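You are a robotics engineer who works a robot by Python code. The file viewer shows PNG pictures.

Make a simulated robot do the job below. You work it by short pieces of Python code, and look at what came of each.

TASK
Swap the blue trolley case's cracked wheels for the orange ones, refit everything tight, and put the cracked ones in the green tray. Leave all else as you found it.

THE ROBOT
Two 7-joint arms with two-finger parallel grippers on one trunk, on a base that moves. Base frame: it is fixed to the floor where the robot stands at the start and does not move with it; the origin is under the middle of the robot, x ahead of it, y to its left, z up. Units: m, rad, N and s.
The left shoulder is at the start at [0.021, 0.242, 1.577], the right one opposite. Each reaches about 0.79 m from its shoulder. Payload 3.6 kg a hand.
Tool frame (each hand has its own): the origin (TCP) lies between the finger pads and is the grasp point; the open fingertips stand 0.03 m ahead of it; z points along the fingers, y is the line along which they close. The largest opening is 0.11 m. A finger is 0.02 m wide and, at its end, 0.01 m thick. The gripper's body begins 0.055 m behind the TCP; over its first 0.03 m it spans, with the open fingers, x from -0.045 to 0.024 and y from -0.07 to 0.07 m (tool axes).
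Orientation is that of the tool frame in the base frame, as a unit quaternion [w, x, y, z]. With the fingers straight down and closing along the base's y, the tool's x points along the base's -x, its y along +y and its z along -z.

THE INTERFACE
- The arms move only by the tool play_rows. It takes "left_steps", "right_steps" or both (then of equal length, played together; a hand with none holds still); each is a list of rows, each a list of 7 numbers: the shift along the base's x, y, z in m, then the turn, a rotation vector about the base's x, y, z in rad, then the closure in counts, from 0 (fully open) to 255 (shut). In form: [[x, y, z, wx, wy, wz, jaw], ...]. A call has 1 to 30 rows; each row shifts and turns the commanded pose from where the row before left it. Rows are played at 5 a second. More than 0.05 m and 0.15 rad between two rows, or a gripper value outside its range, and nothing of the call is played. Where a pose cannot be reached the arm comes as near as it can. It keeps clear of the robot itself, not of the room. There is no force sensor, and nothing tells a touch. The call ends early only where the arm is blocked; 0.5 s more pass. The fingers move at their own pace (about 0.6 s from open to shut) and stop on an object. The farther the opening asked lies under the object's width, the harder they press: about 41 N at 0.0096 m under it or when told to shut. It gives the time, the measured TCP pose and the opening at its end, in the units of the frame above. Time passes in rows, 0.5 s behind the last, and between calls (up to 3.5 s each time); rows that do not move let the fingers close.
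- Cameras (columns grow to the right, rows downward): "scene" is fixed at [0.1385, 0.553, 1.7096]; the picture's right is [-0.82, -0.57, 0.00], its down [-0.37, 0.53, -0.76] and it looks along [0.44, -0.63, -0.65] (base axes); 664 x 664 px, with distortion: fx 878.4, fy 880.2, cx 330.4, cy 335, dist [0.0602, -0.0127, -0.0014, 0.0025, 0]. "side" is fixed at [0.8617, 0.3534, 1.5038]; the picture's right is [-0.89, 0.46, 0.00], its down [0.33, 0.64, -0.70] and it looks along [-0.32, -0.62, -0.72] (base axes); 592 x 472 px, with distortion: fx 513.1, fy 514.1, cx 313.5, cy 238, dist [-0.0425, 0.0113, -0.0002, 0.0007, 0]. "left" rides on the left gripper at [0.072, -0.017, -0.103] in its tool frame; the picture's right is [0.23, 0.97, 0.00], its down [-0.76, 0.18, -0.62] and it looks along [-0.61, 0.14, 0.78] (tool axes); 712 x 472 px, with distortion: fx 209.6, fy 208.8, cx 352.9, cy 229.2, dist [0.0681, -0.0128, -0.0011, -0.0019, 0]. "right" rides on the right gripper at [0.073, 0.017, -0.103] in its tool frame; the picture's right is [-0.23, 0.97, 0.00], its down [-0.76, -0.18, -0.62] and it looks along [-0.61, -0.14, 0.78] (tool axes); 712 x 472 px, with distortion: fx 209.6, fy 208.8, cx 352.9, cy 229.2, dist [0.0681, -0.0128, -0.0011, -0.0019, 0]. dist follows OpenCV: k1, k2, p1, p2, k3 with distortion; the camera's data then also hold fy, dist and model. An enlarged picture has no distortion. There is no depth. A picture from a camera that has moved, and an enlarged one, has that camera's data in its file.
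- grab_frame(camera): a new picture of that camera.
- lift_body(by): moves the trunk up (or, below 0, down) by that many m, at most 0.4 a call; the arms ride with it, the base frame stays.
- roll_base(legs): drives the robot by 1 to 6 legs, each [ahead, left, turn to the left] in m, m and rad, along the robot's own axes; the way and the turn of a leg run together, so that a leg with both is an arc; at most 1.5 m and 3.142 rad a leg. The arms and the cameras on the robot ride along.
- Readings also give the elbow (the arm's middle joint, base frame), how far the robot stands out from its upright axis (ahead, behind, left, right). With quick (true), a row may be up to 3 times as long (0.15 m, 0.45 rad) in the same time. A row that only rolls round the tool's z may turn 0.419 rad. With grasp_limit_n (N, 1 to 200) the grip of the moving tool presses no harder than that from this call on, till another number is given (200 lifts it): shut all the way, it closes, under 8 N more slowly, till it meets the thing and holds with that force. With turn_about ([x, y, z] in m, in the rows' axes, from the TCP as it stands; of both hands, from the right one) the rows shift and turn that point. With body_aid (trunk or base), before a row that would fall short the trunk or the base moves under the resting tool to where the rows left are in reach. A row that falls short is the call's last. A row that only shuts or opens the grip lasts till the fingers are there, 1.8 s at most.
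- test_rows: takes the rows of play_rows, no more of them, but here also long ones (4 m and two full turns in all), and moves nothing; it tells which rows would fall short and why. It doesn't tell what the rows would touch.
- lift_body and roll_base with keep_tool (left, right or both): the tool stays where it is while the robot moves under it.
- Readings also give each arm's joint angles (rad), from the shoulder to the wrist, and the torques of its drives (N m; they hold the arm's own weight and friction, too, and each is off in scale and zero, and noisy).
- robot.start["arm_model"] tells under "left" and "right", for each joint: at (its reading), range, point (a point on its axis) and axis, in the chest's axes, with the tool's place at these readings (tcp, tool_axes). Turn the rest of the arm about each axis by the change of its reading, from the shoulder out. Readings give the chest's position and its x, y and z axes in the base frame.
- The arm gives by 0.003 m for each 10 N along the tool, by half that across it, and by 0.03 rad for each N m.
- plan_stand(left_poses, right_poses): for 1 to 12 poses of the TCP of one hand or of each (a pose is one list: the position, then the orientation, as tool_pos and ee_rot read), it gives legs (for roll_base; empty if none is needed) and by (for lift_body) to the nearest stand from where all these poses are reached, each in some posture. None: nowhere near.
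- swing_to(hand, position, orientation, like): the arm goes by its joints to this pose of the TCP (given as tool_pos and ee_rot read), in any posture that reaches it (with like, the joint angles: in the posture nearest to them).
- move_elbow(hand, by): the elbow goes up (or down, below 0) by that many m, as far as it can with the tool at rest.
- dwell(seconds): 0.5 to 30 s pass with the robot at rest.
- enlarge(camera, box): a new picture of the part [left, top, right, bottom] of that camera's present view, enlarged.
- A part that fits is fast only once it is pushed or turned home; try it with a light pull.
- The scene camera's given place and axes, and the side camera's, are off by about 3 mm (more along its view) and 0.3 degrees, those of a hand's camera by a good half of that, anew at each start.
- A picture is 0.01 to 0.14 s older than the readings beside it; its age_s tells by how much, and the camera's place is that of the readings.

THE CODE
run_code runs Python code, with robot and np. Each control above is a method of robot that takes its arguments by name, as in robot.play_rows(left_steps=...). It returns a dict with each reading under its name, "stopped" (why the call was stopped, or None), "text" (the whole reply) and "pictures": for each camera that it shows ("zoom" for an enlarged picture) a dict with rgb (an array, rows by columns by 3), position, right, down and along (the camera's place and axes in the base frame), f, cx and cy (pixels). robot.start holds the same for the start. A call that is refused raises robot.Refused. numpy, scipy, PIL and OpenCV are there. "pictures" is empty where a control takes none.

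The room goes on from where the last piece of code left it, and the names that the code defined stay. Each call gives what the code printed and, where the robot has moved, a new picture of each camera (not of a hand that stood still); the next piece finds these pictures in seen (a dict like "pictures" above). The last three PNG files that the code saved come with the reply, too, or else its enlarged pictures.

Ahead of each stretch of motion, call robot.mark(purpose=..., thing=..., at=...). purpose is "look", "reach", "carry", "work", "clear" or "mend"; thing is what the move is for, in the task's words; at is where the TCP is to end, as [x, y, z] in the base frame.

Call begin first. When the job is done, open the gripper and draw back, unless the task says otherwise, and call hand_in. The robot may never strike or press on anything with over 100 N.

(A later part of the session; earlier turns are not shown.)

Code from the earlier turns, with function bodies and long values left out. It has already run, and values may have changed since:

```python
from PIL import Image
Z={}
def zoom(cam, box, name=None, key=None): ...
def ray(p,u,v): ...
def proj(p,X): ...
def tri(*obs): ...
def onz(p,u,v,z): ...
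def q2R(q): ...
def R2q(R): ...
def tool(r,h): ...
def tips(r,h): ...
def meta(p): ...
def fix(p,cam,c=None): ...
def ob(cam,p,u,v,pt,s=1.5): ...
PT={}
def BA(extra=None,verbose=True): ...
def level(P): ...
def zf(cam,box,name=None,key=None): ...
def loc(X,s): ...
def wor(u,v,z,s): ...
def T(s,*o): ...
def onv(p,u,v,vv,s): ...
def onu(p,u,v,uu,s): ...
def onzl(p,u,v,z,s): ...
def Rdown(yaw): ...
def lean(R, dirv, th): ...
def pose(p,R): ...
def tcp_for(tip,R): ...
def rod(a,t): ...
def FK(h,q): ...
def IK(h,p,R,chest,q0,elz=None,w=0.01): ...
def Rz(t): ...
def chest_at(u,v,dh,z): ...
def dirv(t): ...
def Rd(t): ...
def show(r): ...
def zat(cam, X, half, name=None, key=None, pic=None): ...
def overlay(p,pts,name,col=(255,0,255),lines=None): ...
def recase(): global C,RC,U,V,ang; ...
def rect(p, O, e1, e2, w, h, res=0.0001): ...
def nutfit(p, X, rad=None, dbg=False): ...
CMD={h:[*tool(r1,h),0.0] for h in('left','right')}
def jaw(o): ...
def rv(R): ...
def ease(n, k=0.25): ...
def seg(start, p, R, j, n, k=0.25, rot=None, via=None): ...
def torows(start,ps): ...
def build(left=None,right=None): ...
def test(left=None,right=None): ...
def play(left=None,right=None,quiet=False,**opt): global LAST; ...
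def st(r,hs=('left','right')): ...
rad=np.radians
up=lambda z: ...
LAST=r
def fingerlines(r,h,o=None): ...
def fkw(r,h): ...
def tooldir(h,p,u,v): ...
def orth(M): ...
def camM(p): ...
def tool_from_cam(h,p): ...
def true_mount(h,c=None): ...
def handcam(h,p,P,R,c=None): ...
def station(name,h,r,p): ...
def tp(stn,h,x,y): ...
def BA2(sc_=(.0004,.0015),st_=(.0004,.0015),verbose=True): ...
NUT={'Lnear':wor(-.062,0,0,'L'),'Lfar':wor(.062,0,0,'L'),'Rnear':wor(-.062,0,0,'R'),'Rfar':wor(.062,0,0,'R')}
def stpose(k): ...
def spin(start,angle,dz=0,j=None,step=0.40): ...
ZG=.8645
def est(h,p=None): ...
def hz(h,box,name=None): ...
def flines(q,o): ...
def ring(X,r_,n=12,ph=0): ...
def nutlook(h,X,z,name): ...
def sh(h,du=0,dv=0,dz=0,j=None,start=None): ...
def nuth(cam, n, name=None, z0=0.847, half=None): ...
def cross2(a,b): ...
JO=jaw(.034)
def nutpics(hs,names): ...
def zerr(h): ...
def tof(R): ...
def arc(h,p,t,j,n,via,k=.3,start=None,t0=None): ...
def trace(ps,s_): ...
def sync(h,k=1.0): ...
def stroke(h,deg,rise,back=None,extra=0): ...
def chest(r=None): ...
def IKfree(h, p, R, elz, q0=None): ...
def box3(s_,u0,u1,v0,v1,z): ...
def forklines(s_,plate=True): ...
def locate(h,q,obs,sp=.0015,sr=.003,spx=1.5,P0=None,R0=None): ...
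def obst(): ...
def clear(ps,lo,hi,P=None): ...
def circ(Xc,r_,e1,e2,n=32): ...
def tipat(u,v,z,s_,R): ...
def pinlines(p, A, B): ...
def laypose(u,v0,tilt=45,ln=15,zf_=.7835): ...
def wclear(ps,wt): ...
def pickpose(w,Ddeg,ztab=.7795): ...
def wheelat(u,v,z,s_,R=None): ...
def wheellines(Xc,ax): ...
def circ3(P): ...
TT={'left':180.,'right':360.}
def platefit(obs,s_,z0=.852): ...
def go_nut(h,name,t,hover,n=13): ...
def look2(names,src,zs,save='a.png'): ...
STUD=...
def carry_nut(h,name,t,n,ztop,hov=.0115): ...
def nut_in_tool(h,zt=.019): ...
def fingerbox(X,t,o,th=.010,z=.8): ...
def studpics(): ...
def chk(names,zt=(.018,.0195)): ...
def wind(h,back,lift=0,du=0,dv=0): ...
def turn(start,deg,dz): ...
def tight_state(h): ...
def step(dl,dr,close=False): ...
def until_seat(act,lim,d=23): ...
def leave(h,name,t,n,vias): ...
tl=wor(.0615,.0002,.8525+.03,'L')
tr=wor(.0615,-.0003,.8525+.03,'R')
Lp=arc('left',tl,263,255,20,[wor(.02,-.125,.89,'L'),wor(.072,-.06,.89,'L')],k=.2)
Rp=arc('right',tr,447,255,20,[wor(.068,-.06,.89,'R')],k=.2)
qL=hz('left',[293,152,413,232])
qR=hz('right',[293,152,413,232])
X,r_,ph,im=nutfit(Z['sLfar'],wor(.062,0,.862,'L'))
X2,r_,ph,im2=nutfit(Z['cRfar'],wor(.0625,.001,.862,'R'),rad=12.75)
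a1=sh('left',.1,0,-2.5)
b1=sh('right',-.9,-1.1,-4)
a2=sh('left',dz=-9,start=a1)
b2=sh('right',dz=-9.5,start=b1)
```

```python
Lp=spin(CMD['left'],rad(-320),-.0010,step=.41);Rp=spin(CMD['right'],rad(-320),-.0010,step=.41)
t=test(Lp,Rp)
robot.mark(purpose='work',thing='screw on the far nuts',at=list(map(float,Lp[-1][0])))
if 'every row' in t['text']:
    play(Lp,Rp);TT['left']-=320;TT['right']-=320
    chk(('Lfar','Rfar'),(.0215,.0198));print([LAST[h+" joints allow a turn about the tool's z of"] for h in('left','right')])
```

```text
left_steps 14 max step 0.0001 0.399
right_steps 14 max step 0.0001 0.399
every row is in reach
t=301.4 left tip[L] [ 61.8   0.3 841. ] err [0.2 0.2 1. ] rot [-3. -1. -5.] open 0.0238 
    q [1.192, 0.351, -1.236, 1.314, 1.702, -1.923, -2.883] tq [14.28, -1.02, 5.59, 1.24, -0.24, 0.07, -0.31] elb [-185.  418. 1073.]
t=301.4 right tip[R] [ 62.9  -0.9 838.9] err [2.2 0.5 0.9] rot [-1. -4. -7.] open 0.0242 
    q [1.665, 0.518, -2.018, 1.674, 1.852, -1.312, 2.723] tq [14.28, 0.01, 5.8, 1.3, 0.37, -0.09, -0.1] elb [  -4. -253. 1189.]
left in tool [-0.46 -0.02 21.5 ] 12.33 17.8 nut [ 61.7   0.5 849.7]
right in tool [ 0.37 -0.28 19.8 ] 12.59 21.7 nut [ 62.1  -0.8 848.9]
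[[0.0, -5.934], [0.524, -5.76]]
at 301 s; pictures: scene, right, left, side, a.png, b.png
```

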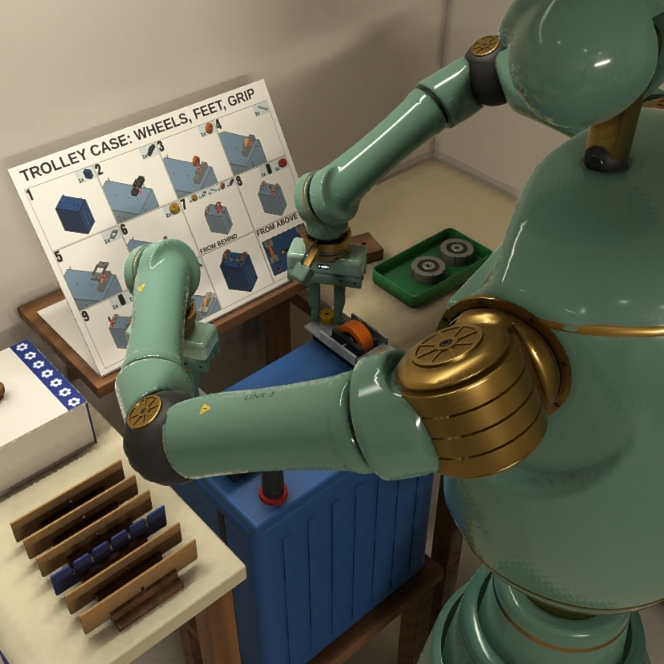

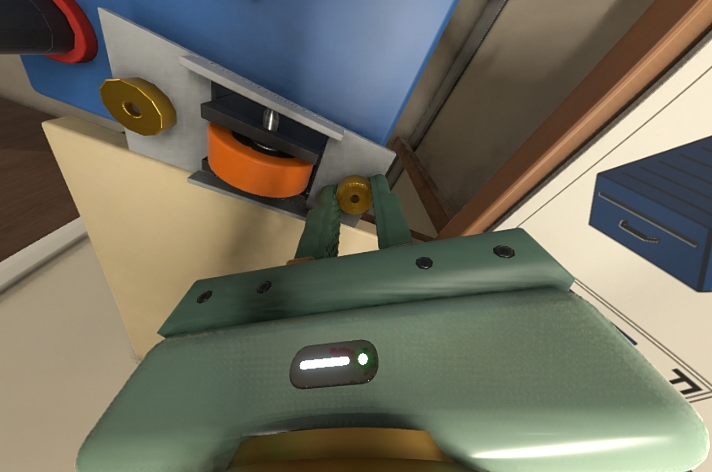

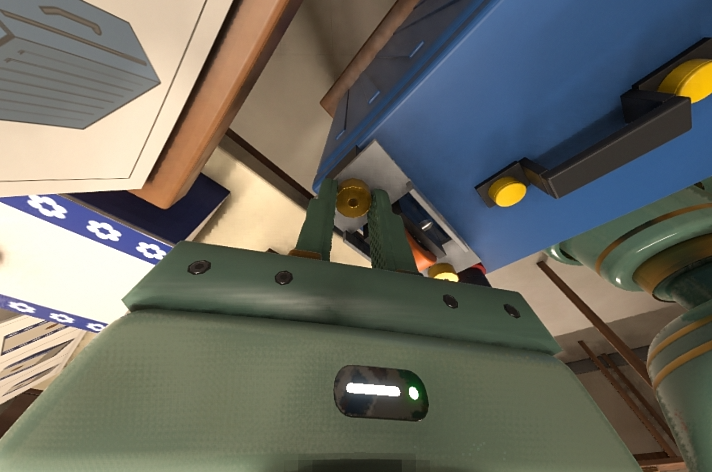

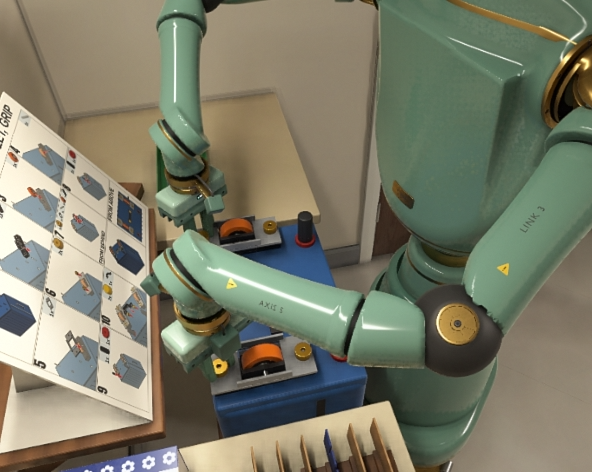

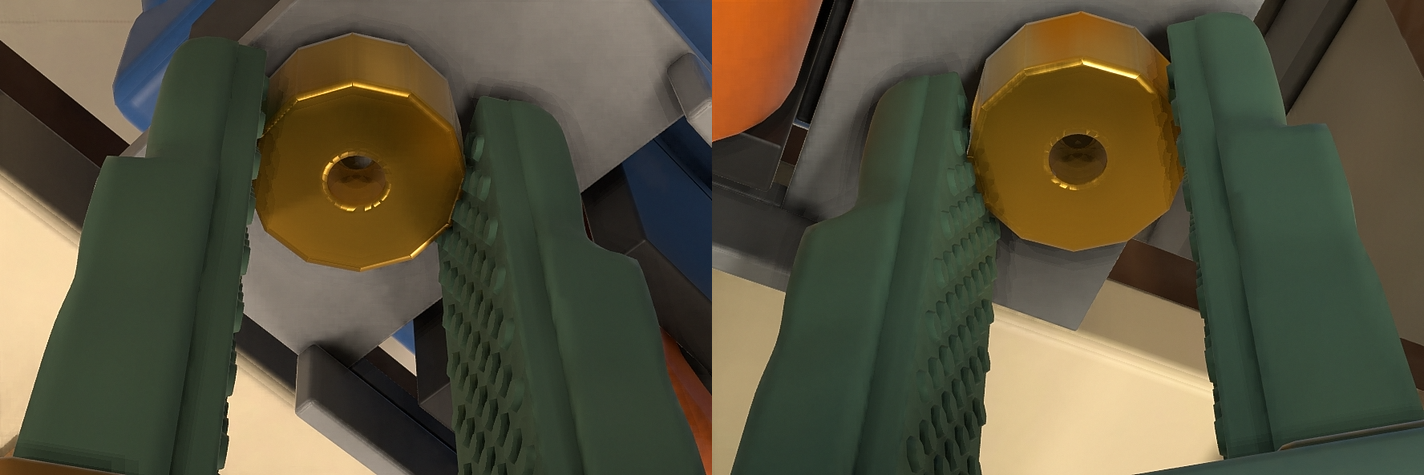

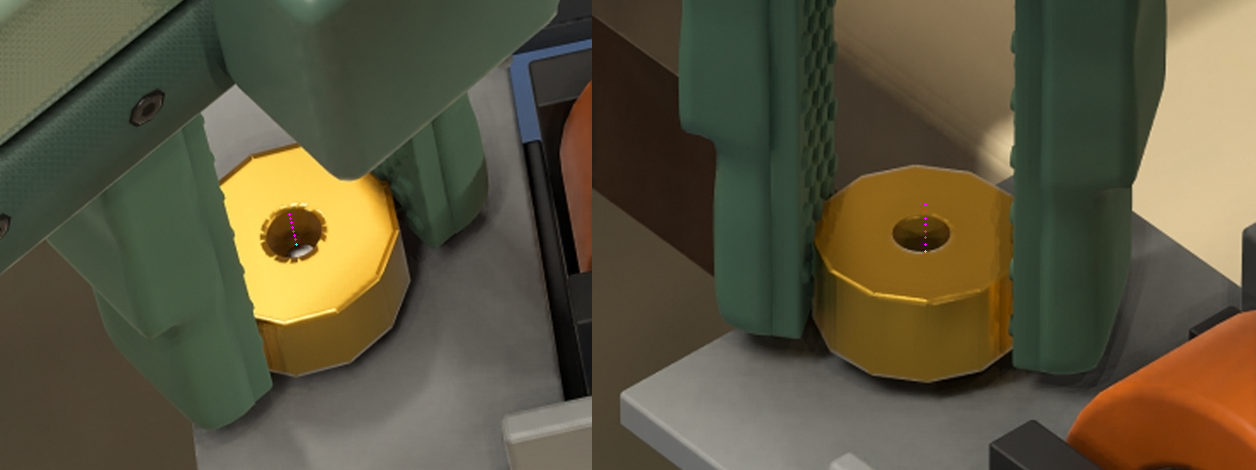

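```python
lift=dict(left=0.,right=.5)
for i in range(3):
    P={}
    for h in lift:
        w=wind(h,330,lift[h]);P[h]=w+turn(w[-1],-330,-.9)
    play(P['left'],P['right'])
    for h in lift:
        n,r_,ph,q,im=nut_in_tool(h,.019);lift[h]=float(np.clip((.8-n[0])/.6*.7,-1,1.5));print(h,n,r_,ph,'next lift',round(lift[h],1))
    assert all(.022<LAST[h+'_opening']<.026 for h in lift)
chk(('Lfar','Rfar'),(.019,.019))
```

```text
t=308.7 left tip[L] [ 62.5  -0.4 838.8] err [ 0.9 -0.6 -0.3] rot [ -1.  -2. -10.] open 0.0238 
    q [1.19, 0.351, -1.237, 1.314, 1.696, -1.92, -2.885] tq [14.54, 1.47, 5.66, 1.51, -0.39, -0.52, -0.29] elb [-185.  420. 1073.]
t=308.7 right tip[R] [ 63.3  -2.2 836.9] err [ 2.6 -0.8 -0.7] rot [ 1. -3. -7.] open 0.0242 
    q [1.651, 0.525, -2.0, 1.676, 1.845, -1.326, 2.728] tq [14.92, -0.28, 5.4, 1.14, 0.45, -0.27, -0.12] elb [  -4. -251. 1185.]
left [-0.09 -0.17 19.  ] 12.22 16.4 next lift 1.0
right [ 0.97 -0.23 19.  ] 12.54 21.2 next lift -0.2
t=316.2 left tip[L] [ 62.5  -0.5 837.2] err [ 0.9 -0.6 -2. ] rot [ -4.  -0. -10.] open 0.0238 
    q [1.187, 0.349, -1.232, 1.309, 1.696, -1.92, -2.894] tq [15.39, 1.14, 5.6, 1.41, -0.65, -0.49, -0.26] elb [-186.  420. 1070.]
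t=316.2 right tip[R] [ 63.   -1.3 836.1] err [ 2.2  0.1 -0.4] rot [-0. -6. -7.] open 0.0242 
    q [1.655, 0.522, -2.012, 1.674, 1.84, -1.312, 2.726] tq [14.15, 0.33, 4.92, 2.09, 0.69, 0.03, -0.05] elb [  -5. -252. 1186.]
left [ 0.03 -0.22 19.  ] 12.19 16.5 next lift 0.9
right [ 0.66 -0.3  19.  ] 12.61 21.1 next lift 0.2
t=323.5 left tip[L] [ 61.4   0.3 837.5] err [-0.1  0.1 -1.7] rot [ -1.   3. -10.] open 0.0238 
    q [1.192, 0.351, -1.239, 1.312, 1.7, -1.92, -2.889] tq [15.45, 0.02, 6.14, 2.03, -0.55, 0.0, -0.29] elb [-188.  421. 1069.]
t=323.5 right tip[R] [ 62.9  -0.6 835.6] err [ 2.3  0.7 -0.2] rot [ 1. -3. -7.] open 0.0242 
    q [1.649, 0.524, -2.0, 1.674, 1.845, -1.325, 2.73] tq [14.55, 0.61, 5.59, 2.26, 0.36, 0.12, -0.08] elb [  -7. -253. 1182.]
left [ 0.67 -0.25 19.  ] 12.18 16.9 next lift 0.2
right [ 0.11 -0.28 19.  ] 12.36 22.0 next lift 0.8
left in tool [ 0.67 -0.25 19.  ] 12.18 16.9 nut [ 62.1  -0.1 848.7]
right in tool [ 0.11 -0.28 19.  ] 12.36 22.1 nut [ 63.   -0.4 846.3]
at 323 s; pictures: scene, right, left, side, a.png, b.png
```

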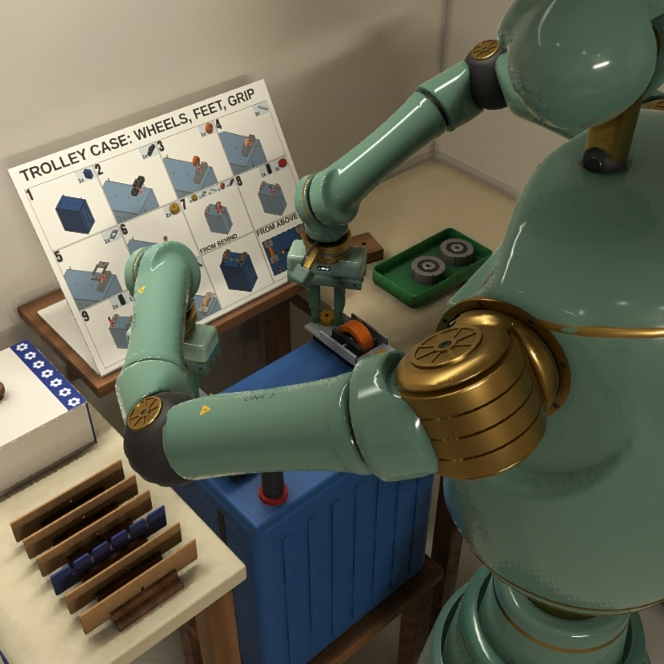

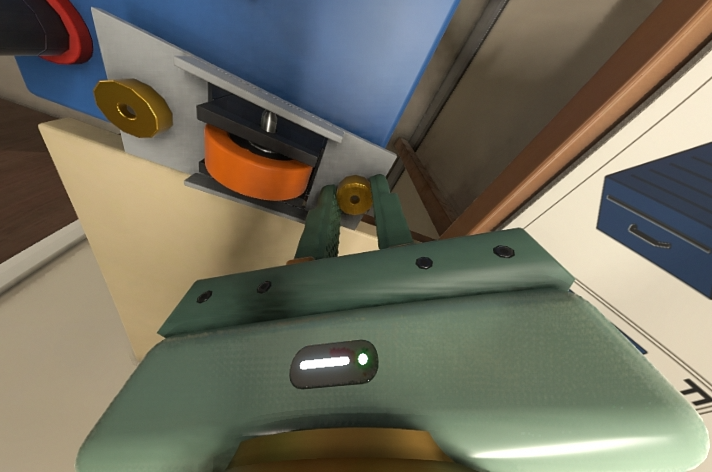

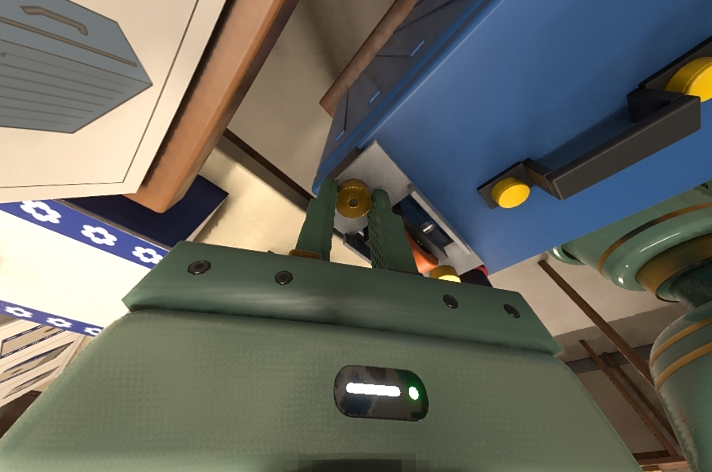

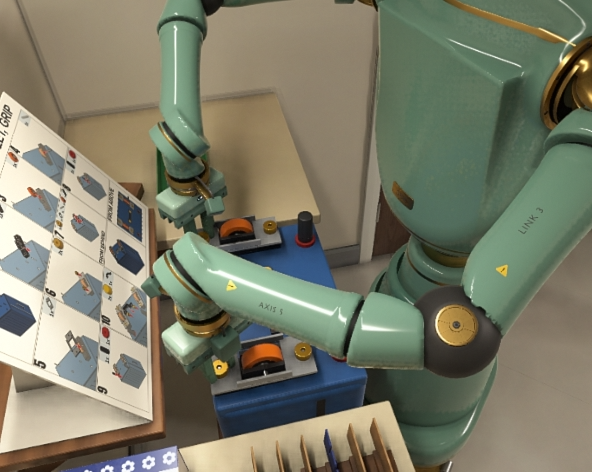

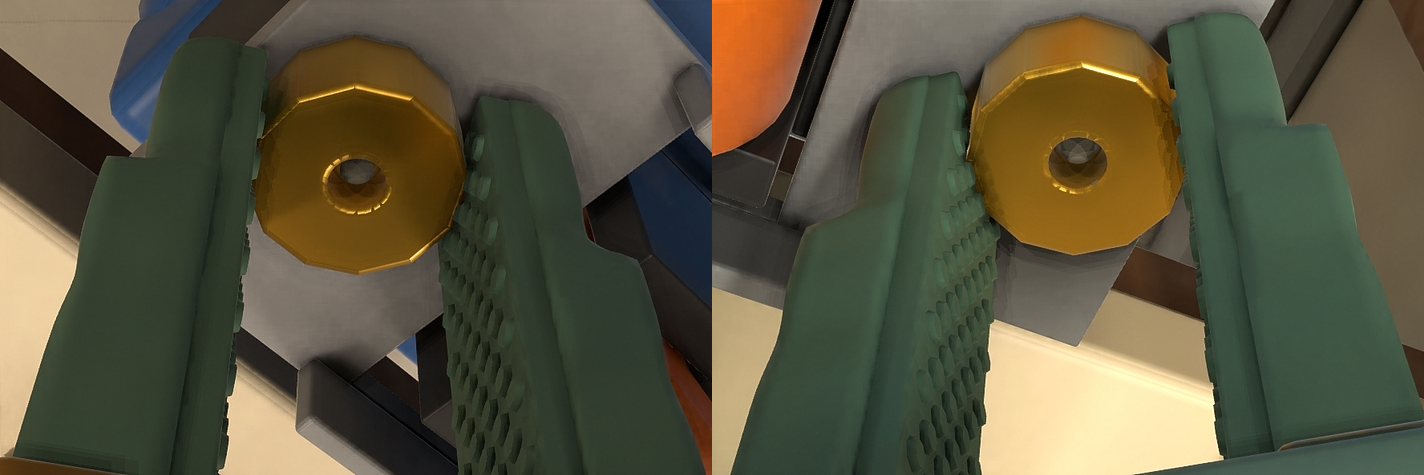

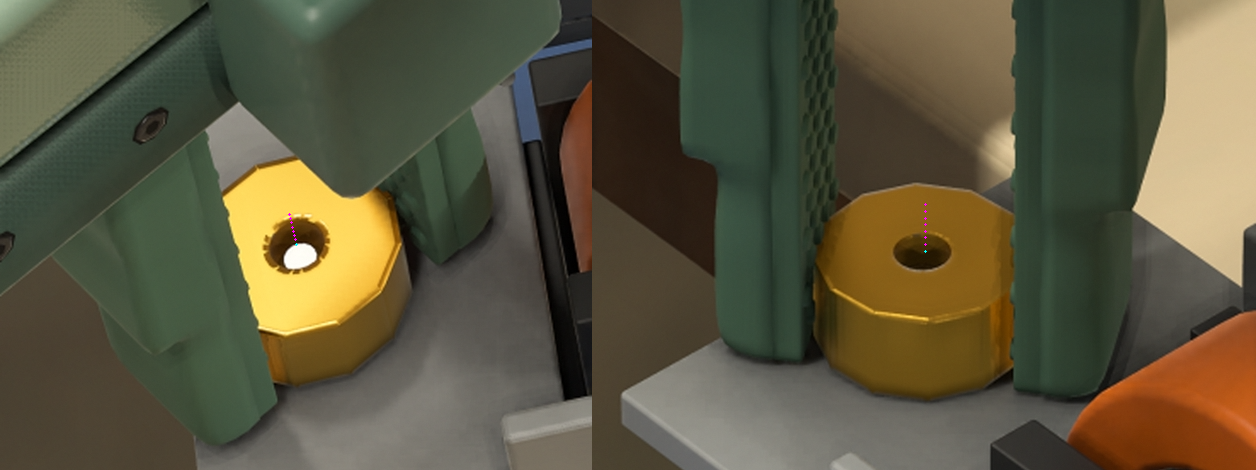

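```python
robot.mark(purpose='work',thing='tighten the far nuts',at=list(map(float,CMD['left'][0])))
P={}
for h,l in(('left',0),('right',.8)):
    w=wind(h,210,l);P[h]=w+turn(w[-1],-150,-.3);TT[h]+=60
play(P['left'],P['right'])
prev={h:tight_state(h) for h in P};print(prev)
act={'left','right'}
for i in range(4):
    o=step(13 if 'left' in act else 0,13 if 'right' in act else 0)
    for h in list(act):
        moved=(prev[h]['ph']-o[h]['ph']+10)%30-10;print(h,'nut moved',round(moved,1));prev[h]=o[h]
        if moved<1.5: act.discard(h)
    if not act: break
print('still turning',act);nutpics(('left','right'),('Lfar','Rfar'))
```

```text
t=328.3 left tip[L] [ 61.9  -0.1 837. ] err [ 0.2 -0.1 -1.9] rot [-6. -3.  5.] open 0.0239 
    q [1.218, 0.361, -1.286, 1.316, 1.714, -1.878, -1.831] tq [15.94, 0.16, 6.05, 1.72, -0.37, -0.74, -0.63] elb [-181.  427. 1078.]
t=328.3 right tip[R] [ 61.3  -0.1 833.7] err [ 0.8  1.3 -2.6] rot [-0.  2.  9.] open 0.0242 
    q [1.578, 0.548, -1.897, 1.679, 1.822, -1.417, 1.693] tq [15.62, 2.06, 5.41, 0.57, 0.09, -0.31, 0.36] elb [  -6. -257. 1165.]
{'left': {'t': 3.0, 'tq': -0.63, 'lag': np.float64(0.3), 'open': 0.0239, 'ph': np.float64(20.5), 'rel': np.float64(17.2), 'z': np.float64(837.0), 'n': array([ 0.26, -0.13])}, 'right': {'t': 187.0, 'tq': 0.36, 'lag': np.float64(0.5), 'open': 0.0242, 'ph': np.float64(24.9), 'rel': np.float64(17.4), 'z': np.float64(833.7), 'n': array([-0.69, -0.19])}}
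left {'t': -10.0, 'tq': -0.68, 'lag': np.float64(0.4), 'open': 0.0244, 'ph': np.float64(15.0), 'rel': np.float64(24.7), 'z': np.float64(837.1), 'n': array([ 0.32, -0.09])}
right {'t': 174.0, 'tq': 0.22, 'lag': np.float64(0.0), 'open': 0.0241, 'ph': np.float64(16.6), 'rel': np.float64(22.6), 'z': np.float64(833.7), 'n': array([-0.44, -0.25])}
left nut moved 5.5
right nut moved 8.3
left {'t': -23.0, 'tq': -0.39, 'lag': np.float64(-0.0), 'open': 0.0244, 'ph': np.float64(14.7), 'rel': np.float64(7.7), 'z': np.float64(837.2), 'n': array([ 0.6, -0. ])}
right {'t': 161.0, 'tq': 0.1, 'lag': np.float64(0.1), 'open': 0.0246, 'ph': np.float64(15.3), 'rel': np.float64(4.2), 'z': np.float64(833.8), 'n': array([-0.24, -0.2 ])}
left nut moved 0.3
right nut moved 1.3
still turning set()
at 329 s; pictures: scene, right, left, side, a.png, b.png
```

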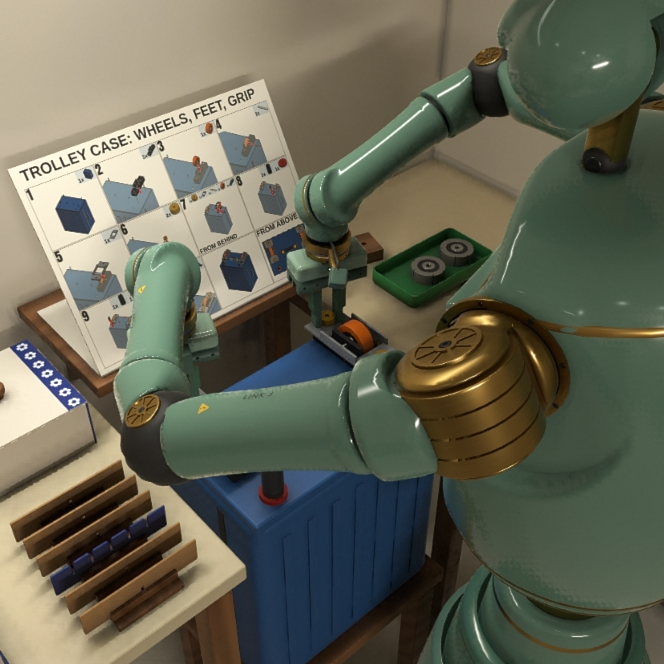

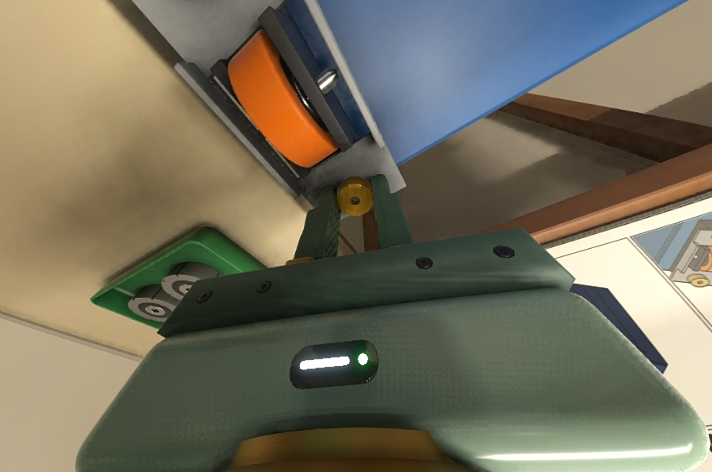

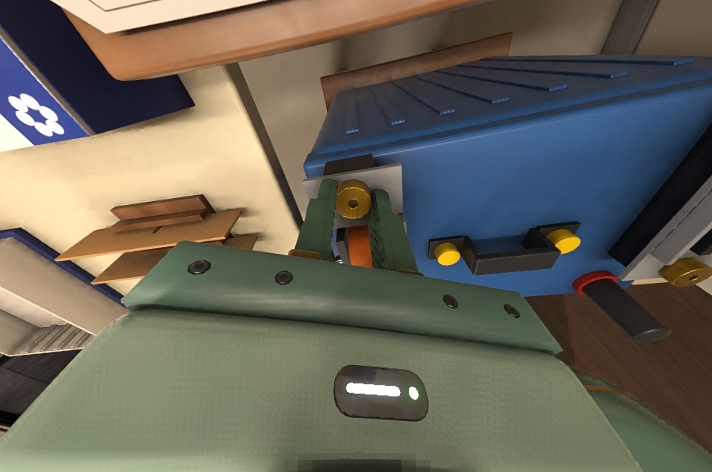

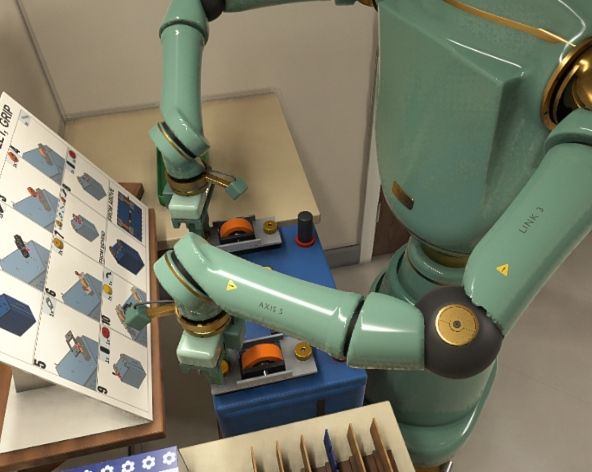

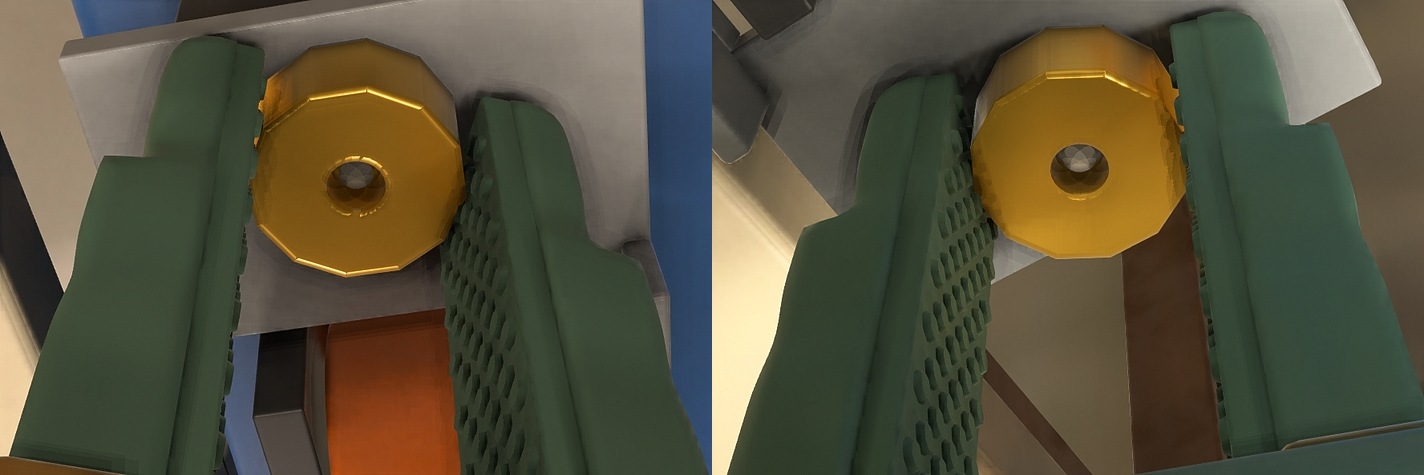

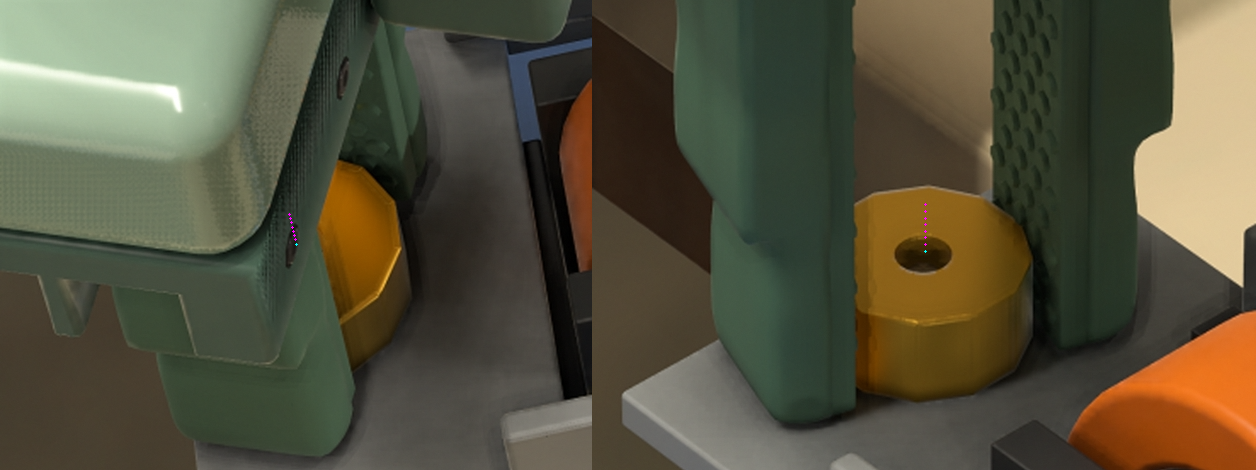

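```python
robot.mark(purpose='work',thing='light pull on the far nuts',at=list(map(float,CMD['left'][0]+up(.002))))
z0={h:est(h)[0][2] for h in('left','right')}
play([sh('left',dz=1),sh('left',dz=2.2)],[sh('right',dz=1),sh('right',dz=2.2)])
print({h:round((est(h)[0][2]-z0[h])*1000,1) for h in z0});chk(('Lfar','Rfar'),(.019,.019))
def away(h,tgt,t,n):
    o=[sh(h,j=JO)];o+=[sh(h,dz=10,start=o[-1])];s=o[-1]
    ps=arc(h,tgt,t,JO,n,[np.array([*s[0][:2],.985]),np.array([*(s[0][:2]*.6+tgt[:2]*.4),1.0])],k=.2,start=s)
    out=[];j=JO
    for p,R,_ in ps:
        if p[2]-.03>.885: j=max(0,j-45)
        out.append((p,R,j))
    return o+out
Lp=away('left',wor(-.165,.05,1.0,'L'),30,14);Rp=away('right',wor(-.11,-.11,1.0,'R'),200,14)
trace(Lp,'L');trace(Rp,'R');print([int(j) for p,R,j in Lp]);print(clear(Lp,[-.011,-.031,-.05],[.011,.031,.03]),clear(Rp,[-.011,-.031,-.05],[.011,.031,.03]));test(Lp,Rp);
```

```text
t=330.0 left tip[L] [ 61.8  -0.1 837.2] err [ 0.2 -0.2 -3.9] rot [-2.  0. -2.] open 0.0243 
    q [1.208, 0.356, -1.265, 1.316, 1.71, -1.902, -2.285] tq [19.02, 1.28, 7.19, 2.22, -0.44, -0.78, -0.32] elb [-184.  425. 1074.]
t=330.0 right tip[R] [ 61.7   0.1 833.8] err [ 1.3  1.4 -4.6] rot [ 2.  6. -3.] open 0.0245 
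    q [1.604, 0.543, -1.932, 1.677, 1.836, -1.386, 2.143] tq [18.32, 1.8, 6.93, 0.98, -0.06, -0.54, 0.0] elb [  -7. -258. 1170.]
{'left': np.float64(0.0), 'right': np.float64(0.5)}
left in tool [ 0.6 -0.  19. ] 12.32 14.6 nut [ 62.4   0.3 848.3]
right in tool [-0.35 -0.24 19.  ] 12.64 15.5 nut [ 61.8   0.  845.2]
[ 62   0 841] [ 62   0 851] [ 61   0 862] [ 59   1 877] [ 54   2 896] [ 45   4 914] [ 33   6 928] [ 18  10 940] [ -1  14 950] [-22  19 957] [-46  24 962] [-72  30 966] [-101   36  968] [-129   42  970] [-151   47  970] [-165   50  970] 
[ 61  -1 838] [ 61  -1 848] [ 60  -2 859] [ 59  -2 875] [ 55  -5 895] [ 48  -9 913] [ 39 -15 927] [ 27 -22 940] [ 14 -31 949] [ -2 -41 957] [-20 -53 962] [-40 -65 966] [-61 -79 968] [-83 -93 970] [ -99 -103  970] [-110 -110  970] 
[176, 176, 176, 176, 131, 86, 41, 0, 0, 0, 0, 0, 0, 0, 0, 0]
[0, 8, 18, 30, 43, 55, 65, 75, 85, 92, 100, 105, 101, 101, 103, 106] [0, 5, 16, 30, 43, 56, 67, 76, 84, 92, 98, 108, 120, 122, 126, 128]
left_steps 16 max step 0.0294 0.077
right_steps 16 max step 0.0257 0.056
right hand would fall short: row 15, 16 (row 15: joint 4 at its end (1 is at the shoulder); short by 0.011 m and 0.017 rad; the last pose is in reach with the trunk moved by 0.05 m; with body_aid the robot looks for a place from which the rows are in reach)
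at 330 s; pictures: scene, side, a.png, b.png
```

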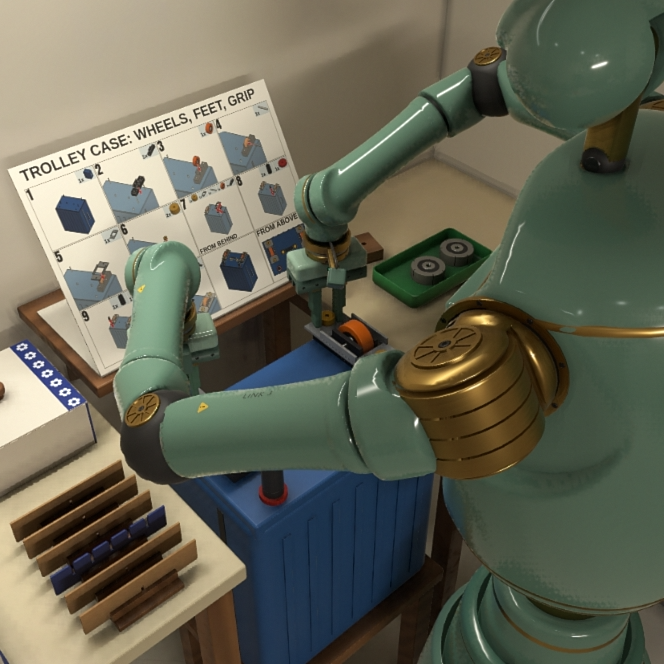

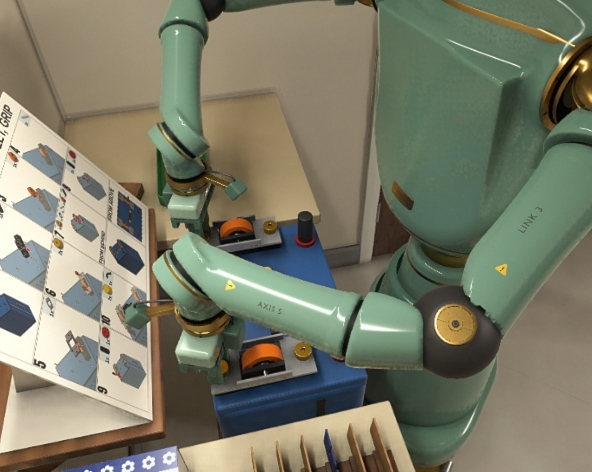

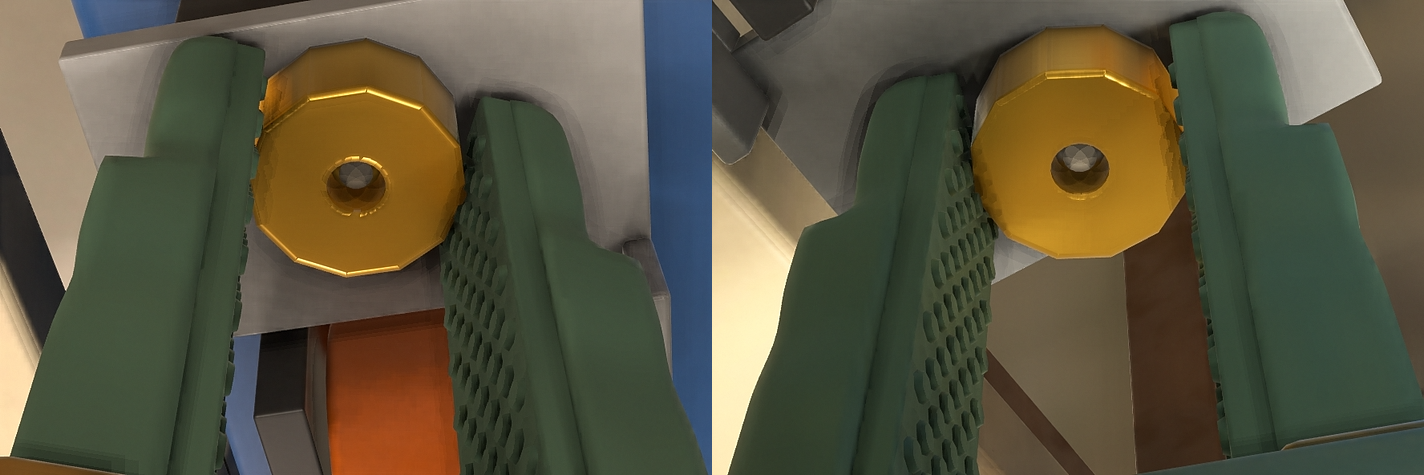

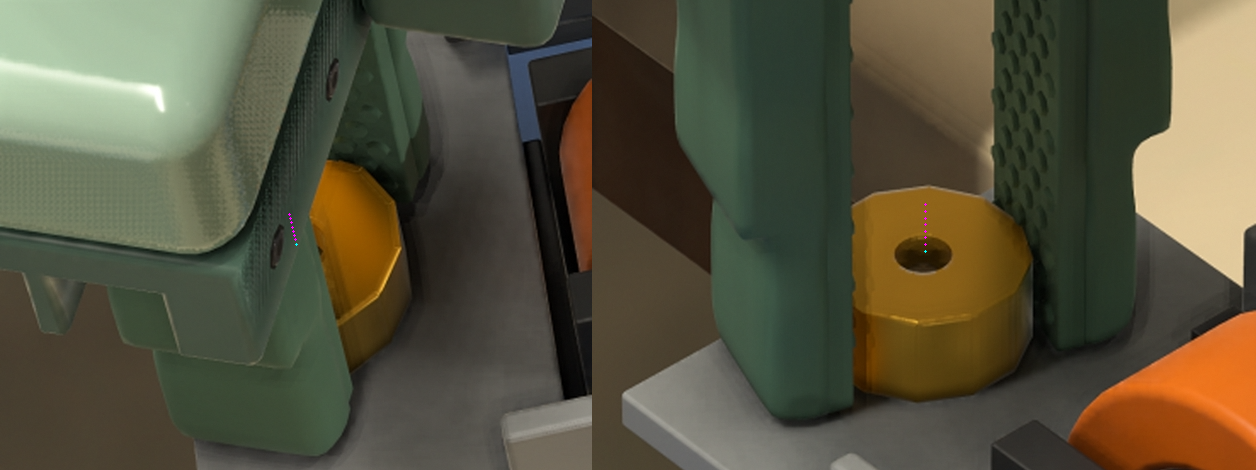

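```python
Rp=away('right',wor(-.05,-.12,.99,'R'),200,14);t=test(Lp,Rp)
if 'every row' in t['text']:
    robot.mark(purpose='clear',thing='the refitted wheels of the trolley case',at=list(map(float,Lp[-1][0])))
    play(Lp,Rp);TT.update(left=30.,right=200.)
    ims=[]
    for s_,hw in(('L',66),('R',56)):
        p=zat('side',wor(0,0,.835,s_),hw,key='end'+s_);overlay(p,[PT[s_+'c%d'%i] for i in(1,2,3,4)]+[PT[s_+'near'],PT[s_+'far']],'a.png');ims.append(np.array(Image.open('a.png'))[:470])
    Image.fromarray(np.hstack(ims)).save('a.png')
    p=zat('scene',wor(0,0,.835,'R'),60,key='endRc');overlay(p,[PT['Rc%d'%i] for i in(1,2,3,4)]+[PT['Rnear'],PT['Rfar']],'b.png')
    zat('scene',wor(.085,-.27,.79,'R'),75,'c.png')
```

```text
left_steps 16 max step 0.0294 0.077
right_steps 16 max step 0.0205 0.056
every row is in reach
t=333.9 left tip[L] [-164.1   50.1  968.6] err [ 0.9  0.2 -1.4] rot [-2. -1. -7.] open 0.1096 
    q [1.525, 1.045, -1.461, 2.428, 2.126, -1.963, -0.85] tq [8.75, 1.08, 5.37, 0.18, -0.14, -0.06, -0.21] elb [-312.  572. 1181.]
t=333.9 right tip[R] [ -49.8 -118.8  959.4] err [ 0.2  1.3 -0.6] rot [-4.  1. -6.] open 0.1099 
    q [1.88, 1.068, -1.892, 2.398, 2.019, -1.677, 1.73] tq [10.12, -1.18, 4.82, 1.41, 0.09, -0.13, -0.04] elb [ -79. -401. 1231.]
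at 334 s; pictures: scene, right, left, side, a.png, b.png, c.png
```

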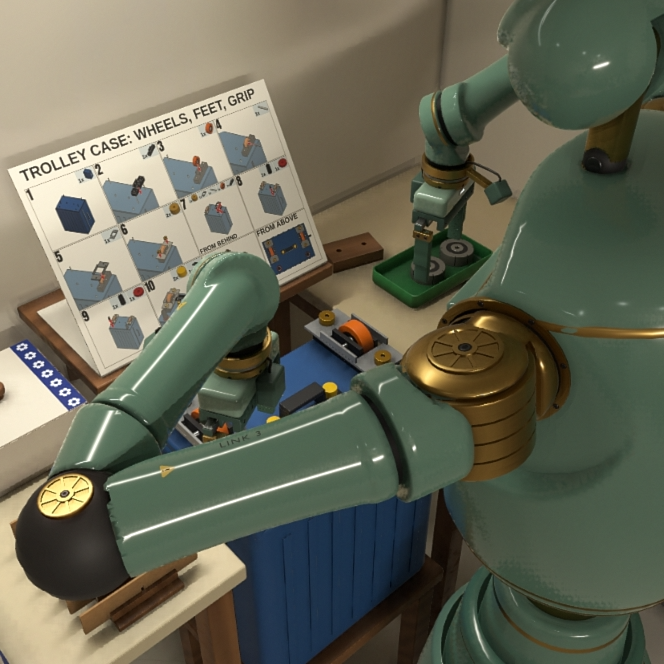

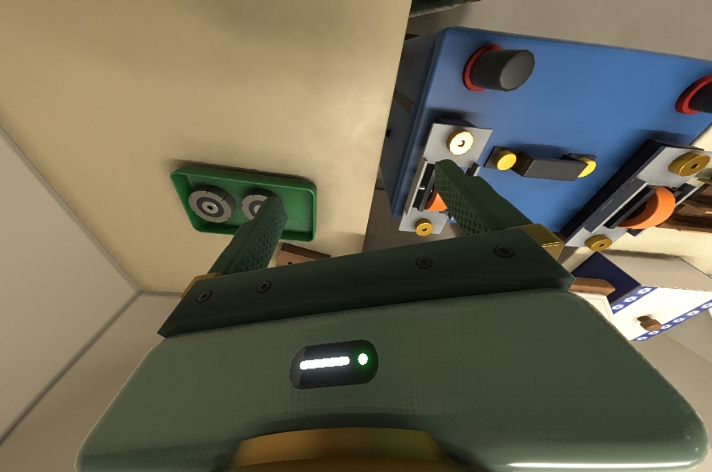

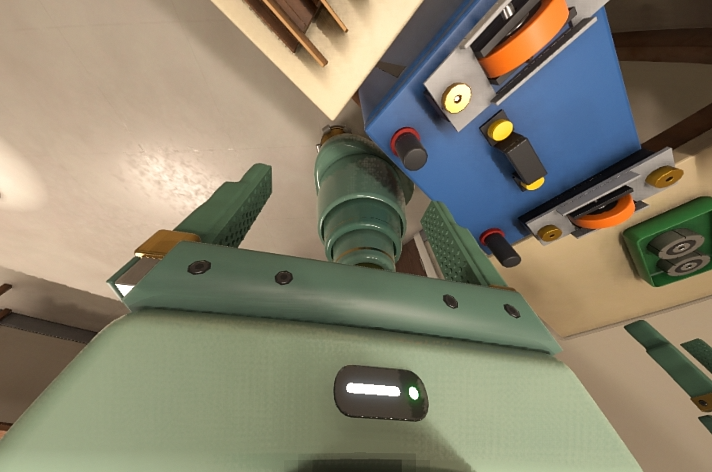

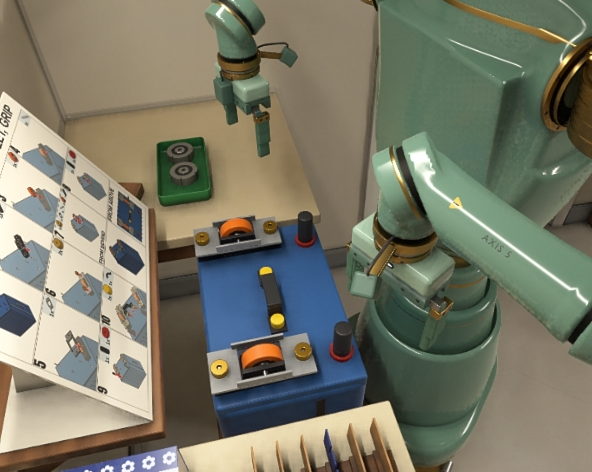

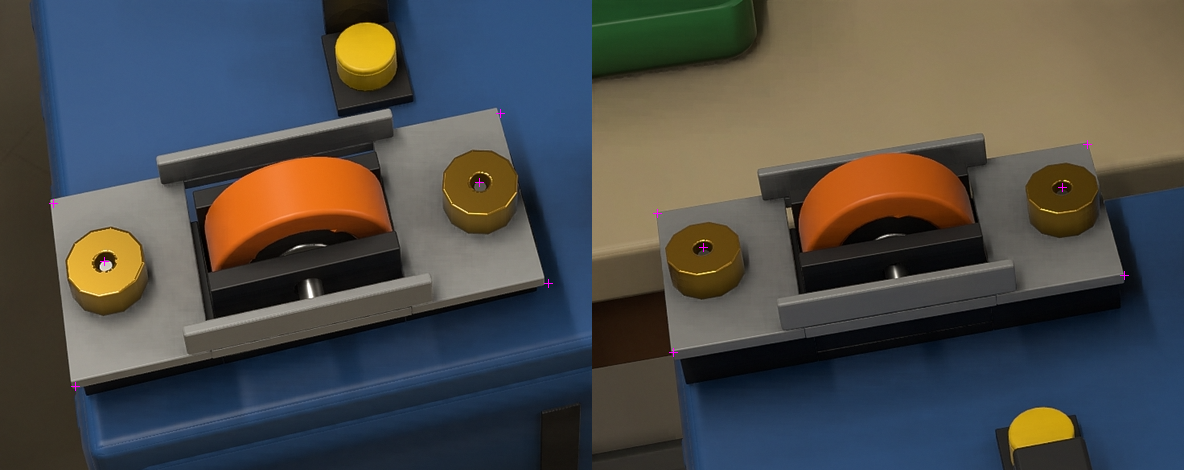

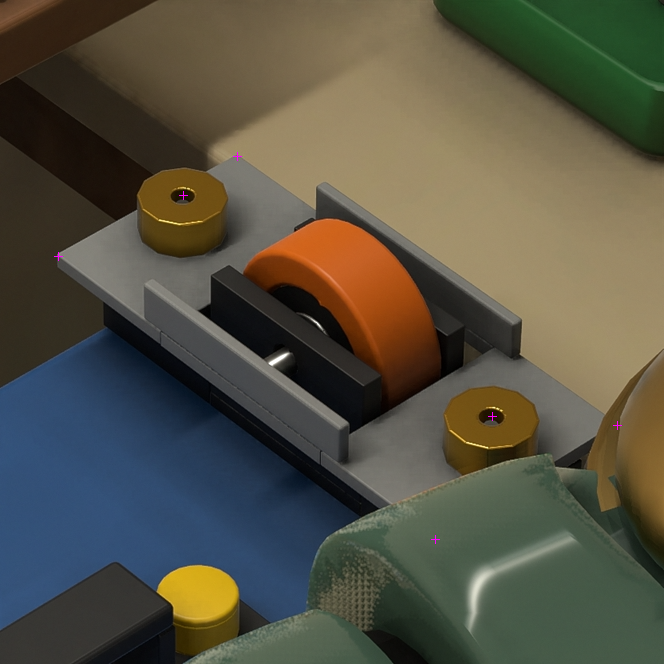

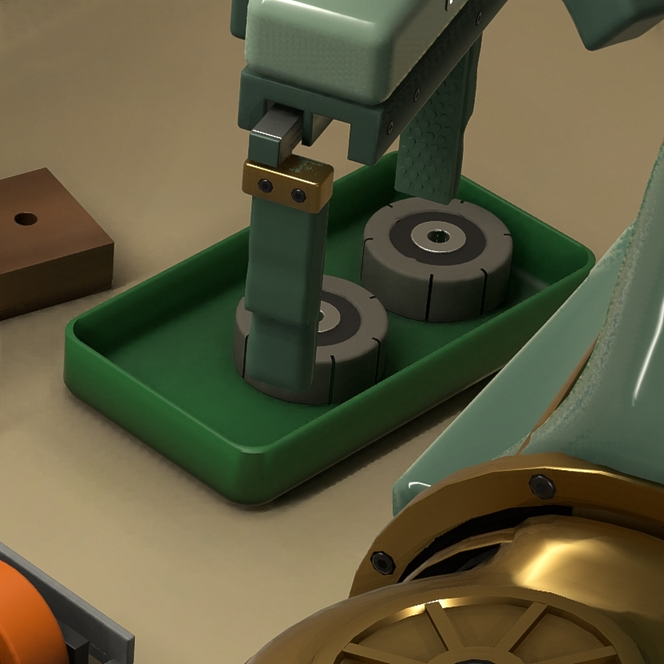

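```python
S=robot.start['pictures']
now={c:robot.grab_frame(camera=c)['pictures'][c]['rgb'] for c in('scene','side')}
top=np.hstack([S['scene']['rgb'],now['scene']]);bot=np.hstack([S['side']['rgb'],now['side']]);bot=np.pad(bot,((0,0),(0,top.shape[1]-bot.shape[1]),(0,0)))
Image.fromarray(np.vstack([top,bot])).save('a.png')
q1=hz('left',[405,0,615,140]);q2=hz('right',[540,130,712,260])
Image.fromarray(np.vstack([q1['rgb'],q2['rgb']])).save('b.png')
p=zat('scene',wor(0,0,.835,'L'),45);overlay(p,[PT['Lc%d'%i] for i in(1,2,3,4)]+[PT['Lnear'],PT['Lfar']],'c.png');Z['endLc']=p
```

```text
at 334 s; pictures: a.png, b.png, c.png
```

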